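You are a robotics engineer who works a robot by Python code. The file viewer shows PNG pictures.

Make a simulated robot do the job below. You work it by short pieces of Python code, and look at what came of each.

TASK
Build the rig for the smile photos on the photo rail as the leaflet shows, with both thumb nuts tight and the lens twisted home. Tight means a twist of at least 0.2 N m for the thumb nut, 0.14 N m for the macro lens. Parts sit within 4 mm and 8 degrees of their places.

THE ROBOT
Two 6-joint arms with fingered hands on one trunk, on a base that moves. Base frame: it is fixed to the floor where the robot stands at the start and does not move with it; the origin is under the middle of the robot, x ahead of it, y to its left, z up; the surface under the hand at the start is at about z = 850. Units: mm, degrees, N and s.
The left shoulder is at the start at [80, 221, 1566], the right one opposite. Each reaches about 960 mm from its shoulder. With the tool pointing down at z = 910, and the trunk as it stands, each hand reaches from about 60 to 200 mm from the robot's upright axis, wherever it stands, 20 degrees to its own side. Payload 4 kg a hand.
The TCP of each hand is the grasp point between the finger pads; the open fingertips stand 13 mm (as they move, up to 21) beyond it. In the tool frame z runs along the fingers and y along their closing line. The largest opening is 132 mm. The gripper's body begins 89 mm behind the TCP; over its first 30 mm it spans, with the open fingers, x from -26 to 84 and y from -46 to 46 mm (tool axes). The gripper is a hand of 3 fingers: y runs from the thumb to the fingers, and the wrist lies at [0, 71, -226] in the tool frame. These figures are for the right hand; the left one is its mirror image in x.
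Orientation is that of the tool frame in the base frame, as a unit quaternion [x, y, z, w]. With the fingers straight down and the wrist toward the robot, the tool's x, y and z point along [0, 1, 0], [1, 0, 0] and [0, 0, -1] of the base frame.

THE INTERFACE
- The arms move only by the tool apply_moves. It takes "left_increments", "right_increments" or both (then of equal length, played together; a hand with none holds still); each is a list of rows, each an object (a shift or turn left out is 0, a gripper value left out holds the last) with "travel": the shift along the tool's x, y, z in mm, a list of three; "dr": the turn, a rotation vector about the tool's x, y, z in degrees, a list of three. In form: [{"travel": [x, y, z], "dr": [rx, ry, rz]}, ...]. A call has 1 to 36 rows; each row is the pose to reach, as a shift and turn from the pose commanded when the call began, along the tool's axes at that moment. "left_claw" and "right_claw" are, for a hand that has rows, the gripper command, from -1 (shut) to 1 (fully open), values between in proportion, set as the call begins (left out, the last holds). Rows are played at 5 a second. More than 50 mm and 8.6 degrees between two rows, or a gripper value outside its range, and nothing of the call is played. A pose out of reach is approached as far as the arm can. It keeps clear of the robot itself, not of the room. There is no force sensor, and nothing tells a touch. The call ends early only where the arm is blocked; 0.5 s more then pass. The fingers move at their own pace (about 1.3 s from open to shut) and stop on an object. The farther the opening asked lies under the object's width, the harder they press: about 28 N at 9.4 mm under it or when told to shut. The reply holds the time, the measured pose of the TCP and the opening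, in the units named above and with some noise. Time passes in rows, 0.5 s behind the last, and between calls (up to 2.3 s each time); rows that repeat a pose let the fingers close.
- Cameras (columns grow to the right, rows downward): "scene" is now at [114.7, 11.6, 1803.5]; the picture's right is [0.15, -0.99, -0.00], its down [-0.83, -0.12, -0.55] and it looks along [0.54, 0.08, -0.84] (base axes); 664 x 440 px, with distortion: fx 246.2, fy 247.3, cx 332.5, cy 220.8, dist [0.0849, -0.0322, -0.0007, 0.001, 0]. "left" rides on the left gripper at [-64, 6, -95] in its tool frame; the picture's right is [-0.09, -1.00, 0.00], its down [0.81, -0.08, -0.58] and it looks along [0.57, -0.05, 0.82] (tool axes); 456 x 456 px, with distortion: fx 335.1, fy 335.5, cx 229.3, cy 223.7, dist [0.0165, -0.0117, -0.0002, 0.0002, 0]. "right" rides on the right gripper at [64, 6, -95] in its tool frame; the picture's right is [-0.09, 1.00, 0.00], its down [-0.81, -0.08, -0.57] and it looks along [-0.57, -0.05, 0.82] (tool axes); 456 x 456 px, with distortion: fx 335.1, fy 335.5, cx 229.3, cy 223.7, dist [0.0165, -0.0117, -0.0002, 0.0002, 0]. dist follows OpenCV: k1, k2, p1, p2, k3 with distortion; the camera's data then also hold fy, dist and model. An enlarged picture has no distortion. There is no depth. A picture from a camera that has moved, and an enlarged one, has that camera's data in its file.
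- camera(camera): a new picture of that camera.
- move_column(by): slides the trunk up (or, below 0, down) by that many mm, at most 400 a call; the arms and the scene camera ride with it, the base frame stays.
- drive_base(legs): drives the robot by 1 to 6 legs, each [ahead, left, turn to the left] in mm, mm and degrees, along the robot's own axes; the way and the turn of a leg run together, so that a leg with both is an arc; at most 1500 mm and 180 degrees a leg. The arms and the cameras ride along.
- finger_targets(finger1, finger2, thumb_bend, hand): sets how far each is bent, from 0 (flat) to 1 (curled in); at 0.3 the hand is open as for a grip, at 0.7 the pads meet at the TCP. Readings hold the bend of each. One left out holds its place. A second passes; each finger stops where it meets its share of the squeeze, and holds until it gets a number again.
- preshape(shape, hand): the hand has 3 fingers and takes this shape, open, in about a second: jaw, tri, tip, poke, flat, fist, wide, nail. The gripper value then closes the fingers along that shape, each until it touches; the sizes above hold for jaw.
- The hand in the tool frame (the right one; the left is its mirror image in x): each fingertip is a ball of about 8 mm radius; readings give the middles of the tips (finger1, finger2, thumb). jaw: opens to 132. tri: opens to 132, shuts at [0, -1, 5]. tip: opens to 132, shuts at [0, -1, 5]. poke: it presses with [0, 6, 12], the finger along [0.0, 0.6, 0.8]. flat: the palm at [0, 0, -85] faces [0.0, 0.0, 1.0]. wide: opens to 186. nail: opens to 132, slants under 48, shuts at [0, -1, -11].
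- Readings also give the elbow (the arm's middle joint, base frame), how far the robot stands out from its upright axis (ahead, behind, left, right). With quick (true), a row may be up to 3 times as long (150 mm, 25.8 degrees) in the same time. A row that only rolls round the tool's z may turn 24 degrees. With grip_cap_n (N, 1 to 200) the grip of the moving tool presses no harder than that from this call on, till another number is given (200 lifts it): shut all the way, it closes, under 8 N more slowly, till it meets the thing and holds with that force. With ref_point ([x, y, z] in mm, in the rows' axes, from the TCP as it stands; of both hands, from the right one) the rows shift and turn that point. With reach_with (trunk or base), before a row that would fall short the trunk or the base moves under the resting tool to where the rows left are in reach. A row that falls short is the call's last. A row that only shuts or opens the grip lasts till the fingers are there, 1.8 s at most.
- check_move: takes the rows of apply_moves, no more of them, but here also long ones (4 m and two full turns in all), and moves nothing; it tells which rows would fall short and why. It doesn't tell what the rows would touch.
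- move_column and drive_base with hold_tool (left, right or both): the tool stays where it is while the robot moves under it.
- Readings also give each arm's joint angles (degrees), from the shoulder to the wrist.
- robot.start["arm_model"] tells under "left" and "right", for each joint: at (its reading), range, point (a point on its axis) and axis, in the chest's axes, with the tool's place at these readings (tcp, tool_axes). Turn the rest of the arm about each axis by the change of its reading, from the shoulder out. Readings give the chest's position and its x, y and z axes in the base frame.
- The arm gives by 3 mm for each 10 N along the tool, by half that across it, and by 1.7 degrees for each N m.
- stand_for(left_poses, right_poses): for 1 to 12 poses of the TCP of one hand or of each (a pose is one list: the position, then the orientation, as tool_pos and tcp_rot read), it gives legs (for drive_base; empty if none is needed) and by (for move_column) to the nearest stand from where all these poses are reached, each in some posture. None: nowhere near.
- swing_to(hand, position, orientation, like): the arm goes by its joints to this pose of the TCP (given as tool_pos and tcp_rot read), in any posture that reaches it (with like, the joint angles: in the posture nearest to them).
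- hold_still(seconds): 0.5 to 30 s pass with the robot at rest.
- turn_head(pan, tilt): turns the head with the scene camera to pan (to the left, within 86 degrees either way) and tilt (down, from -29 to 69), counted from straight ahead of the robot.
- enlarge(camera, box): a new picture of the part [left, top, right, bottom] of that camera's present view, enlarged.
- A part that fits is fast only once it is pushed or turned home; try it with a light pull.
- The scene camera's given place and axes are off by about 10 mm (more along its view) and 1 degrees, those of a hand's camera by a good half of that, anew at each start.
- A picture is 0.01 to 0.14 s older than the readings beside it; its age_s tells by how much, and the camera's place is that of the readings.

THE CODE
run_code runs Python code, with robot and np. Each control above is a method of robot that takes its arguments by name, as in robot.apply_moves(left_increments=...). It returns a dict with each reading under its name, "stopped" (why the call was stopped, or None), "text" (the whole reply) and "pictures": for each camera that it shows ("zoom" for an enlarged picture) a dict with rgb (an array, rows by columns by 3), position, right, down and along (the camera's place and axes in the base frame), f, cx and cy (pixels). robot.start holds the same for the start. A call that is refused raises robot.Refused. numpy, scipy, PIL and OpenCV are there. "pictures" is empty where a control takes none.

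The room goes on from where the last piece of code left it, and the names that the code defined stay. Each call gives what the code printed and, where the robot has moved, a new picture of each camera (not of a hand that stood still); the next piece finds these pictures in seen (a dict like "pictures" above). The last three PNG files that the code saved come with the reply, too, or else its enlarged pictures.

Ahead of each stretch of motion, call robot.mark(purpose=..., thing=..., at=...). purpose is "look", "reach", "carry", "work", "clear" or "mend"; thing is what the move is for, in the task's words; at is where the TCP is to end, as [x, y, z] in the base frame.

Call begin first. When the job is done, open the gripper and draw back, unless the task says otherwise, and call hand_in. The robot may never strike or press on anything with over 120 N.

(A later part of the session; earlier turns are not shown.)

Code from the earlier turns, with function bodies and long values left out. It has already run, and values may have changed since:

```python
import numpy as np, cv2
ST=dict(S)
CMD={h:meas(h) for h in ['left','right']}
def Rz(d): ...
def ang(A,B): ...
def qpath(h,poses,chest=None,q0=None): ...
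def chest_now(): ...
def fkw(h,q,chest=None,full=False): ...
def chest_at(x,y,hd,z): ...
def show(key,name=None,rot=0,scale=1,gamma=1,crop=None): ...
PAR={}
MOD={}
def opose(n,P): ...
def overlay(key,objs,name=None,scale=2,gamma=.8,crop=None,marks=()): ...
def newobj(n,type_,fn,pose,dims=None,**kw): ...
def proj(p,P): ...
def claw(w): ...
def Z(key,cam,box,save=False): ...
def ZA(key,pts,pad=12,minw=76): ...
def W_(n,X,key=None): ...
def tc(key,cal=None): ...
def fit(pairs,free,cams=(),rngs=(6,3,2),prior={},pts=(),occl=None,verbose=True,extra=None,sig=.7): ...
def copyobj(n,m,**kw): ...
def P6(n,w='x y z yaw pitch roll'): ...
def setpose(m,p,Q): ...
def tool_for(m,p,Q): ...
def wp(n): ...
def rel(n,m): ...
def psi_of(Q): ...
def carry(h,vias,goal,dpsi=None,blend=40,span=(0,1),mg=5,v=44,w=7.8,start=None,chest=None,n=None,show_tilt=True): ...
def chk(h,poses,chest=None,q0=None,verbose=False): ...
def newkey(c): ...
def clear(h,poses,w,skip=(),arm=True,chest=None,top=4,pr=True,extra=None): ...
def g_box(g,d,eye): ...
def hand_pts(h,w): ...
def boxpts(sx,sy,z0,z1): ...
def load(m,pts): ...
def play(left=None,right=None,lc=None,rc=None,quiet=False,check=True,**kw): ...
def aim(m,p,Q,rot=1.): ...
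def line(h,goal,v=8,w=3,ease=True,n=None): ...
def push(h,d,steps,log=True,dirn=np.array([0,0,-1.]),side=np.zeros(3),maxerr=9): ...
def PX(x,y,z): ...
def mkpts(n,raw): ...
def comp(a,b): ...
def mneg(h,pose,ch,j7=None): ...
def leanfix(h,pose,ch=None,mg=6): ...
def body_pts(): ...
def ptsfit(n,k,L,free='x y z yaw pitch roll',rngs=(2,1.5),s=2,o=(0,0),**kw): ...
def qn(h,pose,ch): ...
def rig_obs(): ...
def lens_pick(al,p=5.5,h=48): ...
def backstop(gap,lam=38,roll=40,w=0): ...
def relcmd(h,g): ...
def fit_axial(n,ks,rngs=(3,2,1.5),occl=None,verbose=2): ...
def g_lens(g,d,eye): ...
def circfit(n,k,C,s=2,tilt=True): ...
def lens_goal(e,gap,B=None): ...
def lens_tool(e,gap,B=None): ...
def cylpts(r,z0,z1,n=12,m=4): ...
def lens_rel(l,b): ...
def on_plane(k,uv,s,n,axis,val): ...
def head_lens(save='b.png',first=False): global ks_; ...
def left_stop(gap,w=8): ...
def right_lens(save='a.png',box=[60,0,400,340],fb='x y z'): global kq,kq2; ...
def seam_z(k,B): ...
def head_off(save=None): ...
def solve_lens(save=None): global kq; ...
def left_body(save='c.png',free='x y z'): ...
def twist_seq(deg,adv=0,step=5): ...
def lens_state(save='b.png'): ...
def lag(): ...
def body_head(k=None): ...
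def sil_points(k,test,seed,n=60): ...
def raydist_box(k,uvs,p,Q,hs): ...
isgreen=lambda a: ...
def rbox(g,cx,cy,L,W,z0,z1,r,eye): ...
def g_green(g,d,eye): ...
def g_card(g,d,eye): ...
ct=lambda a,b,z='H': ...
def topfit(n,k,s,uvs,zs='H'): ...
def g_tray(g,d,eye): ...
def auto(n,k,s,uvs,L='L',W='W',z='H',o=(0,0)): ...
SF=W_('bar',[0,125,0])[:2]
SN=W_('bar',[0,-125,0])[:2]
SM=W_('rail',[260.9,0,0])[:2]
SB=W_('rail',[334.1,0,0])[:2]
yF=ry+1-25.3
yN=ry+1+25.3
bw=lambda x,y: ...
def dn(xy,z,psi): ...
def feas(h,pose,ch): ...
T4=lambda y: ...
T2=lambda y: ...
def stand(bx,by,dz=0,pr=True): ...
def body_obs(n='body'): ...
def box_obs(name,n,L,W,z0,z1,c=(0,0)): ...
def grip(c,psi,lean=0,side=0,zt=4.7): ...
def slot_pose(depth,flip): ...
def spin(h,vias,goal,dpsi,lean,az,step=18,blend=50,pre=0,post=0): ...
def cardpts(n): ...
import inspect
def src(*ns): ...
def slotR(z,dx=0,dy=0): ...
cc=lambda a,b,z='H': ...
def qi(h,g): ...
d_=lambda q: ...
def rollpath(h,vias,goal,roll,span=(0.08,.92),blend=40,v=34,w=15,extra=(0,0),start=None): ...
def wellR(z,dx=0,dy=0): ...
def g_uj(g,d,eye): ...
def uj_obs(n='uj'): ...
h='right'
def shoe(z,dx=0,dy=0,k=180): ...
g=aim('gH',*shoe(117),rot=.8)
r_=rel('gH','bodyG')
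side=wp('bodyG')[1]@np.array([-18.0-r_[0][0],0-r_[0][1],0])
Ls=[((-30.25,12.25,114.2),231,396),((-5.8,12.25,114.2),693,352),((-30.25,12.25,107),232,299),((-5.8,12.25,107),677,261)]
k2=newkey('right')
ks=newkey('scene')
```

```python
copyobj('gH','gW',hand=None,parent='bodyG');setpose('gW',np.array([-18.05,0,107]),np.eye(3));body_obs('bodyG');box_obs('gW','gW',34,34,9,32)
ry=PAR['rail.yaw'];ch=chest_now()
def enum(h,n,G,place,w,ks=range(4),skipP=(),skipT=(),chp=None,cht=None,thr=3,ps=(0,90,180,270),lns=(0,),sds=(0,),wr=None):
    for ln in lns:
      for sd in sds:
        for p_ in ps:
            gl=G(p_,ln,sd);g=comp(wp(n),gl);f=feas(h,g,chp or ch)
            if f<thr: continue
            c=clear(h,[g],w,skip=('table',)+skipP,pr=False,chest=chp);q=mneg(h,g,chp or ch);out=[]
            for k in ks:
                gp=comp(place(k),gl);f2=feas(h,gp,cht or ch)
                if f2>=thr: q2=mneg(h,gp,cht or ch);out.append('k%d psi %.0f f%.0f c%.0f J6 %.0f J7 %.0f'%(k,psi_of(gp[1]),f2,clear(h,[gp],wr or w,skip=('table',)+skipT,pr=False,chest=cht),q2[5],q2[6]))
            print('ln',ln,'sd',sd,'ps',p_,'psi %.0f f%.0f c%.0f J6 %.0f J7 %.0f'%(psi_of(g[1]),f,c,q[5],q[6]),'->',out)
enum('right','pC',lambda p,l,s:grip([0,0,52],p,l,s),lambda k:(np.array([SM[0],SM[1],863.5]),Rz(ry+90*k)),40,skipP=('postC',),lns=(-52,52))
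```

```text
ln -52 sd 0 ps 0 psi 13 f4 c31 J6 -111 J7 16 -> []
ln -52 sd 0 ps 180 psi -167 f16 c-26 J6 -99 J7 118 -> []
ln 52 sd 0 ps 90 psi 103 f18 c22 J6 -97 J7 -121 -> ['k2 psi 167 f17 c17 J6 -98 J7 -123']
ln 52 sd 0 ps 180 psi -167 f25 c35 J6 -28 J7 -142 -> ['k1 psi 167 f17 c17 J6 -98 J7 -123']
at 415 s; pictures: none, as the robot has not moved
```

```python
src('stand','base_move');print({k:round(v,1) for k,v in PAR.items() if k.startswith(('flash:','fl:','tray:','pur:','wh:','white:','cst:'))})
for n in ('flN','flF','purR','purL','tray','wh1','wh2','pB','pC','cst'): print(n,MOD[n]['type'],[round(PAR[q],1) for q in P6(n,'x y z yaw')],{k.split(':')[1]:round(v,1) for k,v in PAR.items() if k.startswith(MOD[n]['type']+':')})
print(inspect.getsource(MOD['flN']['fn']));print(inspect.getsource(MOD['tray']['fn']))
print({k:v for k,v in ST.items() if 'stand' in k or 'base' in k or 'chest' in k})
```

```text
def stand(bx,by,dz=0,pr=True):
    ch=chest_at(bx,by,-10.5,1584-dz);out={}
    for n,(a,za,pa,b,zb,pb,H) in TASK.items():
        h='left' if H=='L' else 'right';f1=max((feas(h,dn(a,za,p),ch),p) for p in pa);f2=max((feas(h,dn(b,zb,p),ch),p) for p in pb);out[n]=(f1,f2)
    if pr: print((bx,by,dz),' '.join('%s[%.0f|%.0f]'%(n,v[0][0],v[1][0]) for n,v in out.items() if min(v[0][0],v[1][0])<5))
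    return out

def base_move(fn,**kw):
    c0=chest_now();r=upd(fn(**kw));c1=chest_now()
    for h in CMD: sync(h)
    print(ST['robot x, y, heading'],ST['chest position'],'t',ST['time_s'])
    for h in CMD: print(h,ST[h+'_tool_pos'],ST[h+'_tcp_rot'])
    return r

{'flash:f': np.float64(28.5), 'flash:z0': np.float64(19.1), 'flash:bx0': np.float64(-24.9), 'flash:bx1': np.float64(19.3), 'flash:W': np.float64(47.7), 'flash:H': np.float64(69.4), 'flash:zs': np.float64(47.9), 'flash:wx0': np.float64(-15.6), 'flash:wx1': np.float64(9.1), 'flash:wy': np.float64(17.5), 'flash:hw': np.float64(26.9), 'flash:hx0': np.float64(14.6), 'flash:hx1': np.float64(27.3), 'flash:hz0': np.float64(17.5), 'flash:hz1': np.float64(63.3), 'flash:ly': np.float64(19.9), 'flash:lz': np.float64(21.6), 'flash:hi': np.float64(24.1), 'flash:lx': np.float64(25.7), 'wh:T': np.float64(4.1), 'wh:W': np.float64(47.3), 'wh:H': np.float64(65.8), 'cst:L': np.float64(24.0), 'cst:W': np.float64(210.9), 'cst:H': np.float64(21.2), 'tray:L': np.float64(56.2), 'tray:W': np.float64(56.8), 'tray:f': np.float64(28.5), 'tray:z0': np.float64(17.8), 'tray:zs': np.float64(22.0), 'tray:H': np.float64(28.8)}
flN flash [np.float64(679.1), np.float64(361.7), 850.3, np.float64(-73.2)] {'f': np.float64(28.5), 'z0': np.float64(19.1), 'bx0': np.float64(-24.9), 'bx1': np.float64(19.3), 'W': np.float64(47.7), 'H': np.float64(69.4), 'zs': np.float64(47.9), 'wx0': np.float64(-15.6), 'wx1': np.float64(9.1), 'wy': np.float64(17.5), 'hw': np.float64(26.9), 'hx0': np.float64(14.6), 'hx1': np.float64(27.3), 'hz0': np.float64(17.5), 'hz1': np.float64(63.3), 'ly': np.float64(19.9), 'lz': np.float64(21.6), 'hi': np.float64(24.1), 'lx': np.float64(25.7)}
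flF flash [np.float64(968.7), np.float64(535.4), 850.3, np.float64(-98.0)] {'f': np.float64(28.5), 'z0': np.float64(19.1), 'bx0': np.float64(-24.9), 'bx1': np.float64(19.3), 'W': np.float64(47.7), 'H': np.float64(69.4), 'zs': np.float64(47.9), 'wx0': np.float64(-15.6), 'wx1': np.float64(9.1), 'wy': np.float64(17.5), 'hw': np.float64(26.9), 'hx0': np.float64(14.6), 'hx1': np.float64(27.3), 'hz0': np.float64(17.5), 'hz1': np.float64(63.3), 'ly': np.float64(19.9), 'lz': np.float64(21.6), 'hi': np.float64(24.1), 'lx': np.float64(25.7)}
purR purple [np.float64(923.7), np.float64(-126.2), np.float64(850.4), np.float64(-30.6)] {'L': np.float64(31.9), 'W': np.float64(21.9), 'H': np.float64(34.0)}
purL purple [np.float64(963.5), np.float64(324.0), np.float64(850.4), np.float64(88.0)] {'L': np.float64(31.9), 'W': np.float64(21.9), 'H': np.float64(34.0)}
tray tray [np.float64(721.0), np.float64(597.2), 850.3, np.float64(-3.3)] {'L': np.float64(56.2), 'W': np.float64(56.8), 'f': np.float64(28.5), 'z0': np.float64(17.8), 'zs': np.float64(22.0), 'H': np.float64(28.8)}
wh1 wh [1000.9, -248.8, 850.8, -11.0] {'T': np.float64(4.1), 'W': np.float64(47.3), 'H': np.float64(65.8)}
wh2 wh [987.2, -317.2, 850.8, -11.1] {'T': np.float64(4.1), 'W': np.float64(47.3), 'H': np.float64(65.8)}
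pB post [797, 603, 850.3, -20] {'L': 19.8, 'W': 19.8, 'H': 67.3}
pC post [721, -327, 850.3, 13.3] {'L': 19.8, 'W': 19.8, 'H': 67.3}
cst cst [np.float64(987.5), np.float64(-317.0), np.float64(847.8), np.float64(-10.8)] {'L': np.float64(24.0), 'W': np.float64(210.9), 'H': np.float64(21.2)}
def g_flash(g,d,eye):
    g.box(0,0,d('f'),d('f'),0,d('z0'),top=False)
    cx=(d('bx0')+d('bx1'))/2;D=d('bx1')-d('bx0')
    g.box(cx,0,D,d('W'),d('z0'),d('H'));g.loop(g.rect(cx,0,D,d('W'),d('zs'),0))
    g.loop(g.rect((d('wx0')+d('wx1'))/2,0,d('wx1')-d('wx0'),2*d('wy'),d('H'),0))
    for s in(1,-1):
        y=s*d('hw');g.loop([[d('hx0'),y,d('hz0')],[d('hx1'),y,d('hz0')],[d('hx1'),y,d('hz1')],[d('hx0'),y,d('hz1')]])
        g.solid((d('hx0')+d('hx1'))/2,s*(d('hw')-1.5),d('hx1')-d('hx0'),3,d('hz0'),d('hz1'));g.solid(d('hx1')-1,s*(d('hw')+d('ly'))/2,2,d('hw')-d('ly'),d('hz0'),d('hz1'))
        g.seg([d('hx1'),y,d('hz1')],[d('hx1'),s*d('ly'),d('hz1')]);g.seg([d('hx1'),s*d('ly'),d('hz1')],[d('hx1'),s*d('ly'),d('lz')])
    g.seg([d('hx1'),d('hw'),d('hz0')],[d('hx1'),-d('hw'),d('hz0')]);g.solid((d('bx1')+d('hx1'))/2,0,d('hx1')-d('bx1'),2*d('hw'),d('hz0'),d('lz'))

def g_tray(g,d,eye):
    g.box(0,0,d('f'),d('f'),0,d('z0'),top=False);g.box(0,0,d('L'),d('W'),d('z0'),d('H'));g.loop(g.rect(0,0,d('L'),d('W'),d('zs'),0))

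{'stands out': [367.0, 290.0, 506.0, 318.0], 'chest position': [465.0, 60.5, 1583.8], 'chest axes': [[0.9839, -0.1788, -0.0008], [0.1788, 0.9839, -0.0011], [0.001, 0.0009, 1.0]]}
at 415 s; pictures: none, as the robot has not moved
```

```python
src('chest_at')
zF=921.3;zT=863.5+67.3-17.8
PF=(np.array([SF[0],SF[1],zF]),Rz(yF));PN=(np.array([SN[0],SN[1],zF]),Rz(yN))
newobj('lj','lj',g_box,[855,540,850.3,9],dict(L=48,W=48,H=6))
def TT():
    T={}
    sq=lambda xy,z,y:[(np.array([xy[0],xy[1],z]),Rz(y+90*k)) for k in range(4)]
    gp=[grip([0,0,52],p,l) for p in (0,90,180,270) for l in (-50,50)]
    T['pC-M']=('right','pC',gp,sq(SM,863.5,ry));T['pB-N']=('left','pB',gp,sq(SN,873,yN))
    gf=[grip([-3,0,57],p,l) for p in (90,270) for l in (-25,0)]
    T['flF-F']=('left','flF',gf,[PF]);T['flN-N']=('left','flN',gf,[PN]);T['flN-N R']=('right','flN',gf,[PN])
    gc=[grip([0,0,57],p,l) for p in (0,180) for l in (-20,0,20)]
    for nm,P in (('F',PF),('N',PN)):
        T['wh-'+nm]=('right','wh1',gc,[comp(P,(np.array([22,0,30.]),Rz(a))) for a in (0,180)])
        gq=[grip([0,0,24],p,l) for p in (0,180) for l in (-42,42)]
        for hh,n in (('right','purR'),('left','purL')): T[n+'-'+nm]=(hh,n,gq,[comp(P,(np.array([-3.3,0,56.]),Rz(a))) for a in (90,270)])
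    T['tray']=('left','tray',[grip([0,0,24],p,l) for p in (0,90,180,270) for l in (-20,)],sq(SM,zT,ry))
    T['lj']=('left','lj',[grip([0,0,16],p,l) for p in (90,270) for l in (-15,0)],[(np.array([SM[0],SM[1],zT+22]),Rz(ry))])
    T['bd']=('right','bd',[grip([0,0,148],p,0) for p in (0,180)],[(np.array([SB[0],SB[1],864.]),Rz(ry+a)) for a in (0,180)])
    T['uj']=('right','uj',[grip([-32,0,16],p,l) for p in (90,270) for l in (-15,0,15)],[(np.r_[W_('rail',[PAR['rail:mx']+42,0,0])[:2],zT+22+35],Rz(ry))])
    return T
T_=TT()
def best(nm,ch):
    hh,n,gs,pl=T_[nm];b=(-99,)
    for i,gl in enumerate(gs):
        f=feas(hh,comp(wp(n),gl),ch)
        if f<=b[0]: continue
        for j,P in enumerate(pl):
            f2=feas(hh,comp(P,gl),ch)
            if min(f,f2)>b[0]: b=(min(f,f2),f,f2,i,j)
    return b
import time;t0=time.time()
bx,by=466.7,56;a=np.radians(-10.4)
for back,dz in ((0,0),(60,0),(110,0),(160,0),(110,60),(160,60),(200,100)):
    c_=chest_at(bx-back*np.cos(a),by-back*np.sin(a),-10.4,1584-dz)
    print(back,dz,' '.join('%s[%.0f|%.0f]'%(nm,*best(nm,c_)[1:3]) for nm in T_))
print(time.time()-t0)
```

```text
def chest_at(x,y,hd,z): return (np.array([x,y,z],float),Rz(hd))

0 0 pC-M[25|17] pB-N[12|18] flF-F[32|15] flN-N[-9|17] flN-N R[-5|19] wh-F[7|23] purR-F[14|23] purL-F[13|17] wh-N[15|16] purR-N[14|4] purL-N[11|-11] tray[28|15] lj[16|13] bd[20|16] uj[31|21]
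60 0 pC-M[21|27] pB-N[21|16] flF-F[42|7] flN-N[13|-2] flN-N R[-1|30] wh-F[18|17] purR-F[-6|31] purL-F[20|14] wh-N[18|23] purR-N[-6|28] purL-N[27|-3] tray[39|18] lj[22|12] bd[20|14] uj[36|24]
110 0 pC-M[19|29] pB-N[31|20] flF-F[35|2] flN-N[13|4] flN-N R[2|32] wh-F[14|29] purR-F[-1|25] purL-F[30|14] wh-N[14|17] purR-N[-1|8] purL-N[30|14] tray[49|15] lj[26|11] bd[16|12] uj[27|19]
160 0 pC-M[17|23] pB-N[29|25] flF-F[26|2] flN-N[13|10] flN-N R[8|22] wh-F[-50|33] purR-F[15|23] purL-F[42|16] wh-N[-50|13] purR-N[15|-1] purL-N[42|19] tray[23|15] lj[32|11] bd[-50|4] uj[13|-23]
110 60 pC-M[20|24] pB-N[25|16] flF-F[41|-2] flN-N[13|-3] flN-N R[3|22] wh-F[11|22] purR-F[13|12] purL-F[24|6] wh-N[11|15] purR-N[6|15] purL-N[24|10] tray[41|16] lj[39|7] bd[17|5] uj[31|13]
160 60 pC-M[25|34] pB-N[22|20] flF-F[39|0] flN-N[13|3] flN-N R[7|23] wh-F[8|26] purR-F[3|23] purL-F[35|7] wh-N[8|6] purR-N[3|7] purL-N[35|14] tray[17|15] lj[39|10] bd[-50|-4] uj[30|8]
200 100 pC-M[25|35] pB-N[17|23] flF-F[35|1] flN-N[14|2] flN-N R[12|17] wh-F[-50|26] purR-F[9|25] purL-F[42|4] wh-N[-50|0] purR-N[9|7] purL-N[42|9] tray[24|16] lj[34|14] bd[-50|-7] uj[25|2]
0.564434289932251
at 415 s; pictures: none, as the robot has not moved
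```

```python
ch=chest_now()
for back in (0,60,100):
    c_=chest_at(bx-back*np.cos(a),by-back*np.sin(a),-10.4,1584);out=[]
    for hh in ('left','right'):
      for p_ in (90,270):
        for ln in (-40,-30,-20,-10,0,10,20,30):
          for sd in (-20,-10,0,10,20):
            gl=grip([-3,0,57],p_,ln,sd);f=feas(hh,comp(wp('flN'),gl),c_);f2=feas(hh,comp(PN,gl),c_)
            if min(f,f2)>3: out.append((round(min(f,f2)),hh,p_,ln,sd,round(f),round(f2)))
    print(back,sorted(out,key=lambda o:(abs(o[4]),-o[0]))[:12])
print('pB')
enum('left','pB',lambda p,l,s:grip([0,0,52],p,l,s),lambda k:(np.array([SN[0],SN[1],873]),Rz(yN+90*k)),40,skipP=('postB',),skipT=('g_bsN',),lns=(-50,50))
print('pC')
enum('right','pC',lambda p,l,s:grip([0,0,52],p,l,s),lambda k:(np.array([SM[0],SM[1],863.5]),Rz(ry+90*k)),40,skipP=('postC',),skipT=('g_ms',),lns=(-45,45))
```

```text
0 [(5, 'right', 90, 30, 0, 8, 5), (4, 'right', 270, -40, 10, 4, 17), (4, 'left', 90, 30, -20, 5, 4), (4, 'right', 270, -40, 20, 4, 4)]
60 [(4, 'right', 270, -40, 0, 4, 32), (6, 'right', 90, 30, -10, 10, 6), (5, 'right', 270, -40, 10, 5, 29), (4, 'right', 90, 20, -10, 8, 4), (4, 'right', 270, -40, -10, 4, 27), (6, 'right', 270, -40, -20, 6, 27), (5, 'right', 270, -40, 20, 5, 28), (4, 'right', 90, 30, -20, 4, 17), (4, 'right', 270, -30, -20, 4, 34), (4, 'right', 270, -10, -20, 4, 35), (3, 'right', 270, -20, -20, 3, 34)]
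100 [(6, 'left', 270, -20, 0, 7, 6), (6, 'right', 270, -40, 0, 6, 12), (3, 'right', 270, -30, 0, 3, 32), (8, 'right', 270, -40, -10, 8, 16), (6, 'right', 270, -40, 10, 6, 8), (5, 'left', 270, -20, -10, 5, 9), (5, 'right', 270, -30, -10, 5, 28), (5, 'right', 270, 0, -10, 5, 34), (3, 'left', 270, -30, -10, 13, 3), (3, 'right', 270, -20, -10, 3, 33), (11, 'right', 270, -40, -20, 11, 20), (10, 'right', 90, 30, -20, 10, 12)]
pB
ln -50 sd 0 ps 90 psi 70 f4 c-75 J6 -111 J7 -33 -> []
ln -50 sd 0 ps 270 psi -110 f39 c-2 J6 -71 J7 -133 -> []
ln 50 sd 0 ps 0 psi -20 f12 c-6 J6 -75 J7 -12 -> ['k2 psi 104 f19 c-44 J6 -89 J7 127']
ln 50 sd 0 ps 270 psi -110 f12 c11 J6 -52 J7 147 -> ['k3 psi 104 f19 c-44 J6 -89 J7 127']
pC
ln -45 sd 0 ps 0 psi 13 f5 c44 J6 -110 J7 8 -> []
ln -45 sd 0 ps 180 psi -167 f18 c-10 J6 -97 J7 118 -> []
ln 45 sd 0 ps 90 psi 103 f20 c24 J6 -95 J7 -121 -> ['k2 psi 167 f21 c35 J6 -94 J7 -122']
ln 45 sd 0 ps 180 psi -167 f9 c39 J6 -18 J7 -163 -> ['k1 psi 167 f21 c35 J6 -94 J7 -122']
at 415 s; pictures: none, as the robot has not moved
```

```python
for back in (0,100):
    c_=chest_at(bx-back*np.cos(a),by-back*np.sin(a),-10.4,1584);print('back',back,'pB')
    enum('left','pB',lambda p,l,s:grip([0,0,53],p,l,s),lambda k:(np.array([SN[0],SN[1],873]),Rz(yN+90*k)),36,skipP=('postB',),skipT=('g_bsN',),lns=(-34,0,34),chp=c_,cht=c_,wr=30)
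print('pC')
enum('right','pC',lambda p,l,s:grip([0,0,53],p,l,s),lambda k:(np.array([SM[0],SM[1],863.5]),Rz(ry+90*k)),36,skipP=('postC',),skipT=('g_ms',),lns=(-35,35))
print('pC->N')
enum('right','pC',lambda p,l,s:grip([0,0,53],p,l,s),lambda k:(np.array([SN[0],SN[1],873]),Rz(yN+90*k)),36,skipP=('postC',),skipT=('g_bsN',),lns=(-40,40))
print('pB->M')
enum('left','pB',lambda p,l,s:grip([0,0,53],p,l,s),lambda k:(np.array([SM[0],SM[1],863.5]),Rz(ry+90*k)),36,skipP=('postB',),skipT=('g_ms',),lns=(-40,40))
```

```text
back 0 pB
ln -34 sd 0 ps 180 psi 160 f5 c10 J6 -53 J7 57 -> ['k3 psi 14 f19 c40 J6 -91 J7 8']
ln -34 sd 0 ps 270 psi -110 f33 c1 J6 -63 J7 -139 -> ['k2 psi 14 f19 c40 J6 -91 J7 8']
ln 0 sd 0 ps 0 psi -20 f18 c3 J6 -97 J7 -68 -> ['k1 psi 14 f24 c39 J6 -91 J7 73', 'k2 psi 104 f19 c46 J6 -38 J7 -144', 'k3 psi -166 f7 c40 J6 -105 J7 -58']
ln 0 sd 0 ps 180 psi 160 f29 c-4 J6 -83 J7 87 -> ['k0 psi 104 f19 c46 J6 -38 J7 -144', 'k1 psi -166 f7 c40 J6 -105 J7 -58', 'k3 psi 14 f24 c39 J6 -91 J7 73']
ln 0 sd 0 ps 270 psi -110 f13 c2 J6 -45 J7 -159 -> ['k0 psi -166 f7 c40 J6 -105 J7 -58', 'k2 psi 14 f24 c39 J6 -91 J7 73', 'k3 psi 104 f19 c46 J6 -38 J7 -144']
ln 34 sd 0 ps 0 psi -20 f18 c-1 J6 -79 J7 -35 -> ['k2 psi 104 f30 c-27 J6 -74 J7 126']
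ln 34 sd 0 ps 180 psi 160 f9 c-59 J6 -90 J7 92 -> ['k0 psi 104 f30 c-27 J6 -74 J7 126']
ln 34 sd 0 ps 270 psi -110 f11 c8 J6 -44 J7 161 -> ['k3 psi 104 f30 c-27 J6 -74 J7 126']
back 100 pB
ln -34 sd 0 ps 90 psi 70 f7 c-67 J6 -108 J7 -7 -> ['k0 psi 14 f14 c40 J6 -101 J7 11', 'k1 psi 104 f11 c40 J6 -59 J7 -139', 'k2 psi -166 f5 c34 J6 -110 J7 -105']
ln -34 sd 0 ps 180 psi 160 f17 c10 J6 -40 J7 75 -> ['k0 psi 104 f11 c40 J6 -59 J7 -139', 'k1 psi -166 f5 c34 J6 -110 J7 -105', 'k3 psi 14 f14 c40 J6 -101 J7 11']
ln -34 sd 0 ps 270 psi -110 f41 c1 J6 -68 J7 -130 -> ['k0 psi -166 f5 c34 J6 -110 J7 -105', 'k2 psi 14 f14 c40 J6 -101 J7 11', 'k3 psi 104 f11 c40 J6 -59 J7 -139']
ln 0 sd 0 ps 0 psi -20 f15 c3 J6 -100 J7 -57 -> ['k1 psi 14 f8 c39 J6 -107 J7 60', 'k2 psi 104 f29 c46 J6 -44 J7 142', 'k3 psi -166 f28 c40 J6 -87 J7 -83']
ln 0 sd 0 ps 90 psi 70 f4 c-47 J6 -111 J7 22 -> ['k0 psi 14 f8 c39 J6 -107 J7 60', 'k1 psi 104 f29 c46 J6 -44 J7 142', 'k2 psi -166 f28 c40 J6 -87 J7 -83']
ln 0 sd 0 ps 180 psi 160 f42 c-4 J6 -73 J7 96 -> ['k0 psi 104 f29 c46 J6 -44 J7 142', 'k1 psi -166 f28 c40 J6 -87 J7 -83', 'k3 psi 14 f8 c39 J6 -107 J7 60']
ln 0 sd 0 ps 270 psi -110 f31 c2 J6 -49 J7 -141 -> ['k0 psi -166 f28 c40 J6 -87 J7 -83', 'k2 psi 14 f8 c39 J6 -107 J7 60', 'k3 psi 104 f29 c46 J6 -44 J7 142']
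ln 34 sd 0 ps 0 psi -20 f27 c-1 J6 -88 J7 -28 -> ['k2 psi 104 f19 c-27 J6 -83 J7 127', 'k3 psi -166 f22 c40 J6 -58 J7 -38']
pC
ln -35 sd 0 ps 0 psi 13 f6 c46 J6 -109 J7 -5 -> ['k2 psi 77 f9 c38 J6 -106 J7 5']
ln -35 sd 0 ps 180 psi -167 f22 c5 J6 -93 J7 117 -> ['k0 psi 77 f9 c38 J6 -106 J7 5']
ln 35 sd 0 ps 90 psi 103 f25 c24 J6 -90 J7 -120 -> ['k2 psi 167 f29 c38 J6 -86 J7 -120']
ln 35 sd 0 ps 180 psi -167 f4 c38 J6 -18 J7 136 -> ['k1 psi 167 f29 c38 J6 -86 J7 -120']
pC->N
ln -40 sd 0 ps 0 psi 13 f5 c46 J6 -110 J7 1 -> ['k0 psi -76 f21 c-38 J6 -88 J7 129', 'k3 psi -166 f31 c33 J6 -20 J7 -84']
ln -40 sd 0 ps 180 psi -167 f19 c1 J6 -96 J7 118 -> ['k1 psi -166 f31 c33 J6 -20 J7 -84', 'k2 psi -76 f21 c-38 J6 -88 J7 129']
ln 40 sd 0 ps 90 psi 103 f22 c24 J6 -93 J7 -121 -> ['k0 psi 14 f11 c36 J6 -104 J7 9']
ln 40 sd 0 ps 180 psi -167 f5 c39 J6 -15 J7 167 -> ['k3 psi 14 f11 c36 J6 -104 J7 9']
pB->M
ln -40 sd 0 ps 270 psi -110 f35 c0 J6 -67 J7 -137 -> ['k2 psi -13 f20 c37 J6 -86 J7 24']
ln 40 sd 0 ps 0 psi -20 f14 c-2 J6 -78 J7 -27 -> ['k2 psi 77 f19 c37 J6 -71 J7 132', 'k3 psi 167 f34 c37 J6 -37 J7 -66']
ln 40 sd 0 ps 270 psi -110 f17 c9 J6 -46 J7 155 -> ['k0 psi 167 f34 c37 J6 -37 J7 -66', 'k3 psi 77 f19 c37 J6 -71 J7 132']
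at 415 s; pictures: none, as the robot has not moved
```

```python
h='right'
GC=grip([0,0,53],0,-36);gC=comp(wp('pC'),GC);preC=(gC[0]-gC[1][:,2]*25+[0,0,24],gC[1])
p0,Q0=CMD[h]
s1=[(p0,Q0),(p0,Q0),(p0+[1,0,6],Q0),(p0+[3,-1,22],Q0)]
for ex in ((0,0),(15,0),(25,0)):
    s2=rollpath(h,[p0+[8,-8,50],[770,-60,1080],preC[0]+[10,25,45]],preC,-116,span=(.05,.92),extra=ex,v=42,w=7.8,start=s1[-1])
    sr=s1+s2;chk(h,sr);clear(h,sr[3:],44)
gF=tool_for('pH',np.array([SF[0],SF[1],863.5+27.5+14]),Rz(yF+90))
sl=carry('left',[[880,250,1060],gF[0]+[10,25,40]],gF,blend=60,v=36)
sl=[CMD['left']]*(len(sr)-len(sl))+sl
chk('left',sl);clear('left',sl,15,extra=load('pH',boxpts(19.8,19.8,0,67.3)))
print(len(sr),[int(np.linalg.norm(a_[0]-b_[0])) for a_,b_ in zip(sl,sr)])
```

```text
right rows 23 min margin -27 at 15 max step 15 elbow 220 minJ4 97 end q [ -11.6  -17.8    0.   100.3  -39.9 -116.8   -5.8]
clear right [('gW', (7.2, 'f0', 0)), ('postC', (24.9, 'f0', 19)), ('bodyshoe', (28.4, 'f0', 0)), ('bodyhump3', (33.8, 'f0', 0))]
right rows 24 min margin -18 at 17 max step 12 elbow 220 minJ4 97 end q [ -11.6  -17.8    0.   100.3  -39.9 -116.8   -5.8]
clear right [('gW', (7.2, 'f0', 0)), ('postC', (24.9, 'f0', 20)), ('bodyshoe', (28.4, 'f0', 0)), ('bodyhump3', (33.8, 'f0', 0))]
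right rows 26 min margin -13 at 20 max step 10 elbow 220 minJ4 97 end q [ -11.6  -17.8    0.   100.3  -39.9 -116.8   -5.8]
clear right [('gW', (7.2, 'f0', 0)), ('postC', (24.9, 'f0', 22)), ('bodyshoe', (28.4, 'f0', 0)), ('bodyhump3', (33.8, 'f0', 0))]
left rows 26 min margin 20 at 22 max step 7 elbow 186 minJ4 104 end q [-36.2 -10.5   0.  104.4 -32.  -89.1 -95.1]
clear left [('g_bsF', (14.0, 'load', 25)), ('g_bar', (33.9, 'load', 25)), ('g_rail', (49.7, 'load', 25)), ('table', (54.7, 'load', 25))]
26 [242, 242, 243, 246, 255, 280, 302, 324, 348, 373, 399, 427, 441, 440, 440, 439, 437, 432, 425, 417, 408, 398, 388, 379, 381, 381]
at 415 s; pictures: none, as the robot has not moved
```

```python
preC=leanfix(h,(gC[0]-gC[1][:,2]*28+[0,0,16],gC[1]),mg=6);print(ang(preC[1],gC[1]))
s2=carry(h,[p0+[8,-8,50],[790,-60,1050],preC[0]+[15,30,35]],preC,dpsi=116,span=(.05,.95),start=s1[-1],w=8.2)
sr=s1+s2;okr=chk(h,sr);cr=clear(h,sr[3:],44)
sl=carry('left',[[880,250,1060],gF[0]+[10,25,40]],gF,blend=60,v=36)
sl=[CMD['left']]*(len(sr)-len(sl)-4)+sl+[sl[-1]]*4
okl=chk('left',sl);cl=clear('left',sl,15,extra=load('pH',boxpts(19.8,19.8,0,67.3)))
print(len(sr),[int(np.linalg.norm(a_[0]-b_[0])) for a_,b_ in zip(sl,sr)])
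def armsep(sl,sr):
    ql=qpath('left',sl);qr=qpath('right',sr);out=[];t=np.linspace(0,1,10)[:,None]
    for a_,b_,pa,pb in zip(ql,qr,sl,sr):
        S=[]
        for hh,q,(p,Q) in (('left',a_,pa),('right',b_,pb)):
            pts=fkw(hh,q,None,True)[2];X,Rr,N=hand_pts(hh,50);S.append((np.vstack([p+X@Q.T,pts[3]+t*(pts[5]-pts[3])]),np.r_[Rr,np.linspace(65,48,10)]))
        out.append(int((np.linalg.norm(S[0][0][:,None]-S[1][0][None],axis=2)-S[0][1][:,None]-S[1][1][None]).min()))
    return out
print(armsep(sl,sr))
```

```text
15.999999999999991
max lean 40
right rows 28 min margin 6 at 27 max step 11 elbow 220 minJ4 97 end q [ -19.1  -22.4    0.    99.2  -40.2 -108.6   14.6]
clear right [('gW', (7.2, 'f0', 0)), ('postC', (18.6, 't0', 24)), ('bodyshoe', (28.4, 'f0', 0)), ('bodyhump3', (33.8, 'f0', 0))]
left rows 28 min margin 20 at 20 max step 7 elbow 186 minJ4 104 end q [-36.2 -10.5   0.  104.4 -32.  -89.1 -95.1]
clear left [('g_bsF', (14.0, 'load', 27)), ('g_bar', (33.9, 'load', 23)), ('g_rail', (49.7, 'load', 27)), ('table', (54.7, 'load', 23))]
28 [242, 242, 243, 246, 257, 285, 317, 344, 366, 388, 397, 393, 389, 385, 381, 376, 369, 361, 353, 345, 338, 333, 345, 354, 360, 368, 376, 380]
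[64, 64, 62, 58, 60, 87, 117, 138, 156, 174, 194, 207, 218, 225, 205, 181, 153, 126, 102, 84, 72, 65, 70, 74, 73, 73, 79, 84]
at 415 s; pictures: none, as the robot has not moved
```

```python
for ln in (-36,-42):
  for sd in (-8,0,8):
    G=grip([0,0,53],0,ln,sd);g=comp(wp('pC'),G);pr_=(g[0]-g[1][:,2]*30+[0,0,10],g[1]);gp=comp((np.array([SM[0],SM[1],863.5]),Rz(ry+180)),G)
    print(ln,sd,qi(h,g),qi(h,pr_)[1],qi(h,gp),qi(h,(gp[0]+[0,0,35],gp[1]))[1])
```

```text
-36 -8 ([-7.0, -19.0, 0.0, 95.0, -37.0, -102.0, -1.0], 12.7) 6.2 ([-77.0, -43.0, 0.0, 109.0, -33.0, -98.0, 10.0], 17.3) 13.4
-36 0 ([-8.0, -15.0, 0.0, 91.0, -40.0, -109.0, -3.0], 5.7) -1.0 ([-80.0, -39.0, 0.0, 106.0, -34.0, -107.0, 7.0], 7.8) 3.7
-36 8 ([-10.0, -11.0, 0.0, 85.0, -42.0, -115.0, -6.0], -0.2) -6.9 ([-82.0, -35.0, 0.0, 103.0, -35.0, -115.0, 4.0], -0.2) -4.3
-42 -8 ([-11.0, -19.0, 0.0, 92.0, -39.0, -103.0, 8.0], 11.7) 4.9 ([-92.0, -41.0, 0.0, 106.0, -29.0, -104.0, 26.0], 10.6) 6.4
-42 0 ([-12.0, -15.0, 0.0, 88.0, -42.0, -110.0, 4.0], 5.2) -1.7 ([-91.0, -38.0, 0.0, 103.0, -31.0, -112.0, 20.0], 3.2) -1.0
-42 8 ([-13.0, -11.0, 0.0, 82.0, -44.0, -115.0, 0.0], -0.4) -7.2 ([-90.0, -34.0, 0.0, 99.0, -33.0, -118.0, 15.0], -3.4) -7.6
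at 415 s; pictures: none, as the robot has not moved
```

```python
GC=grip([0,0,53],0,-38,-7);gC=comp(wp('pC'),GC);preC=(gC[0]-gC[1][:,2]*30+[0,0,10],gC[1])
s2=carry(h,[p0+[8,-8,50],[790,-60,1050],preC[0]+[10,40,35]],preC,dpsi=116,span=(.05,.95),start=s1[-1],w=8.2,mg=4)
sr=s1+s2;okr=chk(h,sr);cr=clear(h,sr[3:],44)
sl=carry('left',[[880,250,1060],gF[0]+[10,25,40]],gF,blend=60,v=36)
sl=[CMD['left']]*(len(sr)-len(sl))+sl
okl=chk('left',sl);sep=armsep(sl,sr);print(sep)
assert okr and okl and cr>5 and min(sep)>40
robot.mark(purpose='clear',thing='green flash trigger',at=[float(x) for x in s1[-1][0]])
play(right=sr[:4],rc=claw(44),quiet=True)
k2=newkey('right');ZA(k2,W_('gW',boxpts(34,34,0,32)),pad=22);overlay(k2,['bodyG','gW'],'c.png',2,.6)
robot.mark(purpose='carry',thing='first post to the far socket of the flash bar (right hand reaches for the next post)',at=[float(x) for x in gF[0]-[0,0,30]])
play(left=sl[4:],right=sr[4:])
kl=newkey('left');ZA(kl,np.vstack([W_('pH',boxpts(20,20,0,67)),[SF[0],SF[1],865]]),pad=20);overlay(kl,['pH','bar'],'a.png',2)
k1=newkey('right');ZA(k1,W_('pC',boxpts(20,20,0,67)),pad=14);overlay(k1,['pC'],'b.png',2)
```

```text
max lean 36
right rows 27 min margin 5 at 14 max step 11 elbow 220 minJ4 97 end q [ -12.7  -21.4    0.   101.5  -37.2 -110.1    1.9]
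clear right [('gW', (7.2, 'f0', 0)), ('postC', (20.1, 't0', 23)), ('bodyshoe', (28.4, 'f0', 0)), ('bodyhump3', (33.8, 'f0', 0))]
left rows 27 min margin 20 at 23 max step 7 elbow 186 minJ4 104 end q [-36.2 -10.5   0.  104.4 -32.  -89.1 -95.1]
[64, 64, 62, 58, 60, 86, 116, 140, 158, 176, 196, 214, 230, 246, 257, 244, 229, 214, 201, 190, 183, 173, 163, 133, 107, 95, 93]
left pos [828.1  54.8 960.9] err [-0.6 -0.1 -0.9] rot err [-0.21, -0.1, 0.11] w 14.3 t 423.5
right pos [ 712.9 -307.6  940.3] err [ 0.  -0.7 -0.1] rot err [0.03, -0.45, 0.19] w 44.0 t 423.5
at 423 s; pictures: scene, right, left, c.png, a.png, b.png
```

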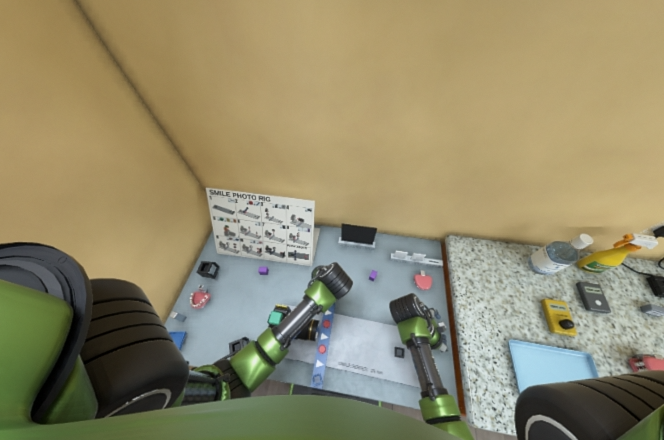

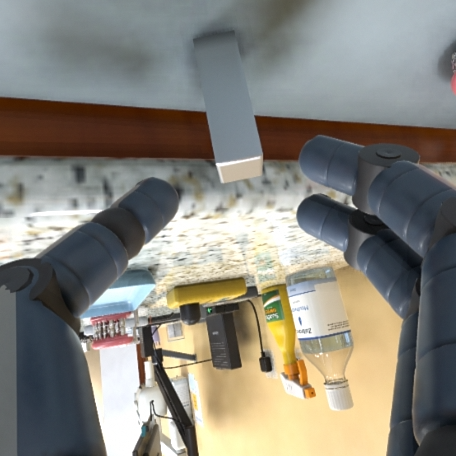

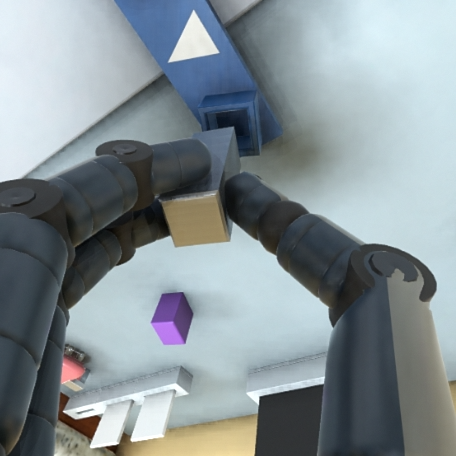

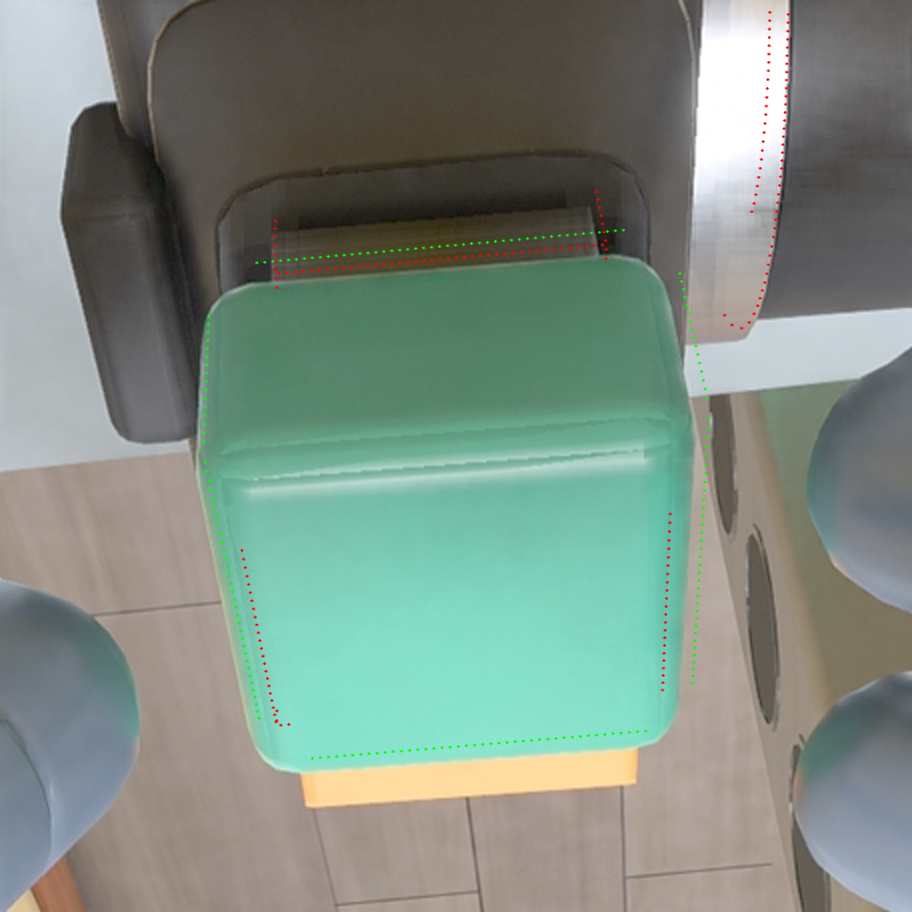

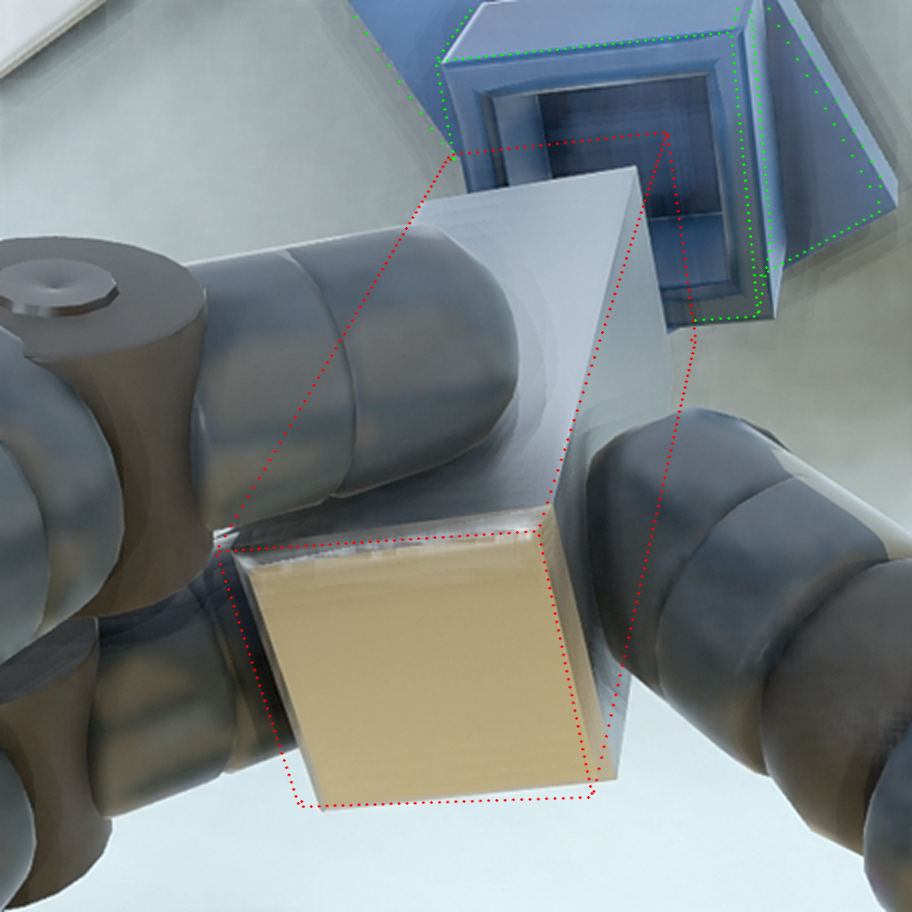

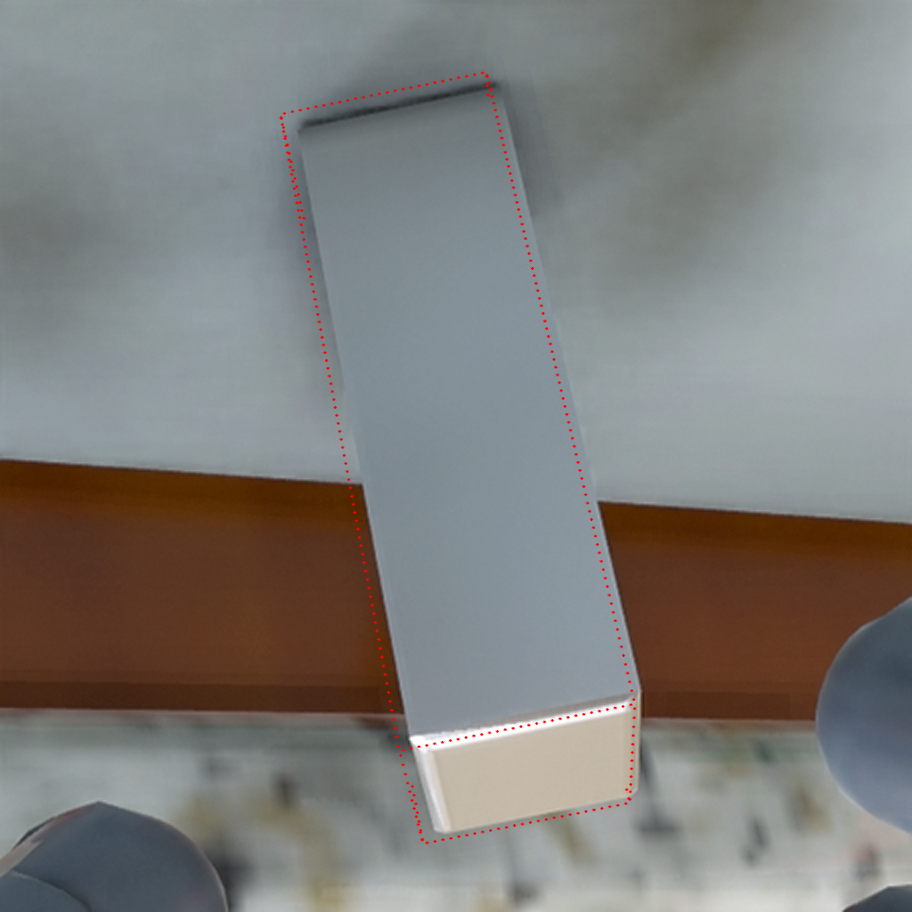

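```python
kl2=newkey('left');Z(kl2,'left',[186,82,276,172]);show(kl2,'a.png',0,2,.6)
L=[((-9.9,9.9,.3),636,166),((-9.9,-9.9,66.9),226,551),((-9.9,9.9,66.9),553,507),((9.9,9.9,66.9),617,779),((9.9,-9.9,66.9),322,812)]
old=opose('pH',PAR);ptsfit('pH',kl,L,rngs=None,prior={'pH.x':2,'pH.y':2,'pH.z':1.5},verbose=2);print(ang(old[1],opose('pH',PAR)[1]))
print(proj(tc(kl),W_('pH',[l[0] for l in L]))*2+.5-np.array([l[1:] for l in L]))
overlay(kl,['pH'],'b.png',2,.7);print(ST['left_fingertips'])
```

```text
pH.x=4.92(0.35)  pH.y=-2.33(0.29)  pH.z=56.99(0.54)  pH.yaw=-17.02(0.43)  pH.pitch=3.47(0.29)  pH.roll=-175.39(0.26)
5.342998371157809
[[ 0.2 -1.7]
 [ 3.3 -0.9]
 [-2.1 -1.8]
 [-0.3  2. ]
 [-0.8  1.9]]
[[-11.4, 9.3, 4.0], [12.4, 15.6, 4.6], [-0.4, -13.1, 2.3]]
at 423 s; pictures: a.png, b.png
```

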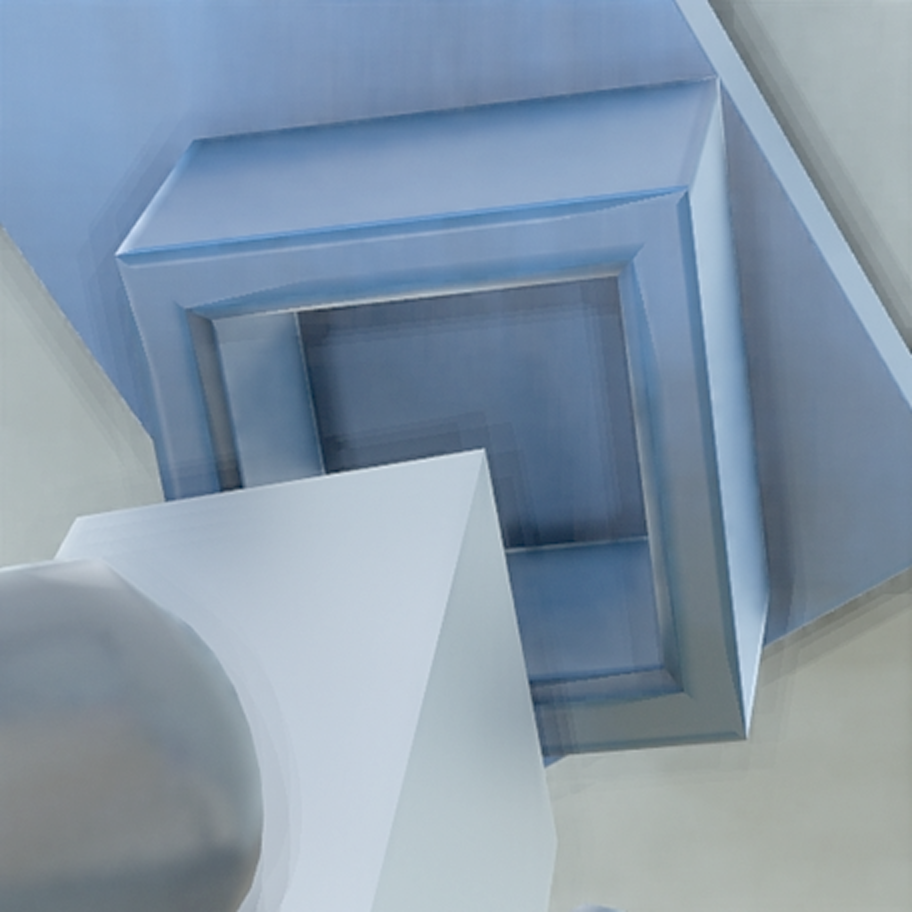

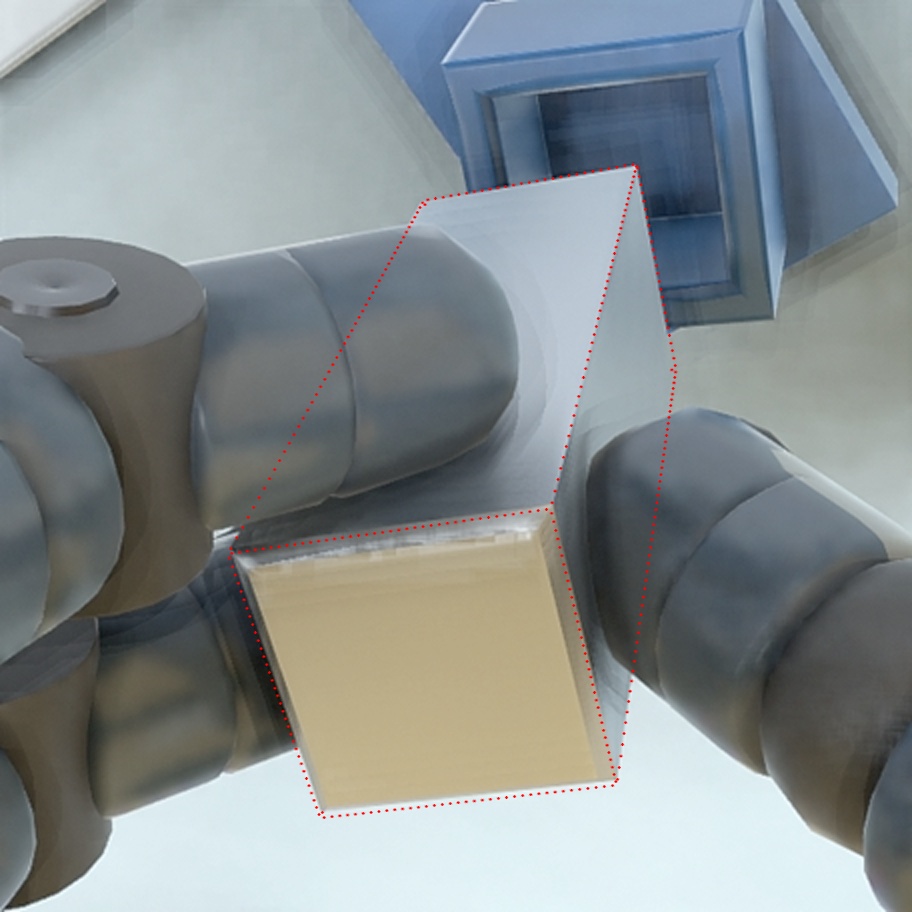

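```python
L2=[((-9.9,-9.9,.3),77,517),((-9.9,9.9,.3),484,449),((9.9,9.9,.3),556,838)]
fit([],P6('pH'),pts=mkpts('pH',{kl:(2,(0,0),L),kl2:(2,(0,0),L2)}),prior={'pH.x':2,'pH.y':2,'pH.z':1.5},verbose=2)
def g_ps(g,d,eye): g.frame(0,0,d('L'),d('L'),4,0,d('H'))
newobj('sF','ps',g_ps,[SF[0],SF[1],871.1,yF+90],dict(L=28.5,H=19.9,I=20.6))
sc=lambda a,b,z='H-0.4',L_='L':PX('%d*%s/2'%(a,L_),'%d*%s/2'%(b,L_),z)
Ls=[(sc(-1,-1),117,256),(sc(-1,1),690,188),(sc(1,1),749,740),(sc(-1,-1,0),194,140),(sc(-1,1,0),719,77),(sc(-1,-1,'H-1.3','I'),213,320),(sc(-1,1,'H-1.3','I'),620,276),(sc(1,1,'H-1.3','I'),668,670)]
fit([],P6('sF','x y z yaw')+['ps:L','ps:H','ps:I'],pts=mkpts('sF',{kl2:(2,(0,0),Ls)}),prior={'sF.z':1.5,'ps:L':.3,'ps:H':1,'ps:I':.5},verbose=2)
dd=lambda q:PAR['ps:'+q]
print(proj(tc(kl2),W_('sF',[l[0](dd) for l in Ls]))*2+.5-np.array([l[1:] for l in Ls]))
print(rel('pH','sF'));overlay(kl2,['sF','pH'],'a.png',2,.6)
Lc=auto('pC',k1,2,[(409,740),(641,694),(637,795),(437,834)],z=66.9)+auto('pC',k1,2,[(298,128),(501,85)],z=0.3)
ptsfit('pC',k1,Lc,free='x y z yaw',rngs=None,prior={'pC.z':1.5},verbose=2);overlay(k1,['pC'],'b.png',2)
```

```text
pH.x=5.08(0.20)  pH.y=-2.23(0.08)  pH.z=57.03(0.47)  pH.yaw=-16.91(0.28)  pH.pitch=3.55(0.16)  pH.roll=-175.49(0.12)
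sF.x=828.29(0.20)  sF.y=51.56(0.40)  sF.z=871.74(1.17)  sF.yaw=-36.81(0.19)  ps:L=28.63(0.19)  ps:H=20.21(0.38)  ps:I=20.69(0.17)
[[ 0.1 -0.4]
 [ 0.2  1.3]
 [ 0.1 -0.1]
 [ 0.2  0.6]
 [ 0.2 -0.4]
 [-0.2  0.4]
 [ 0.1 -0.8]
 [-0.5 -0.8]]
(array([ 3.4, -4.8, 32.6]), array([ 2.9, -3.2, -3.7]))
pC.x=722.99(0.18)  pC.y=-329.89(0.47)  pC.z=848.52(0.32)  pC.yaw=13.66(0.60)
at 423 s; pictures: a.png, b.png
```

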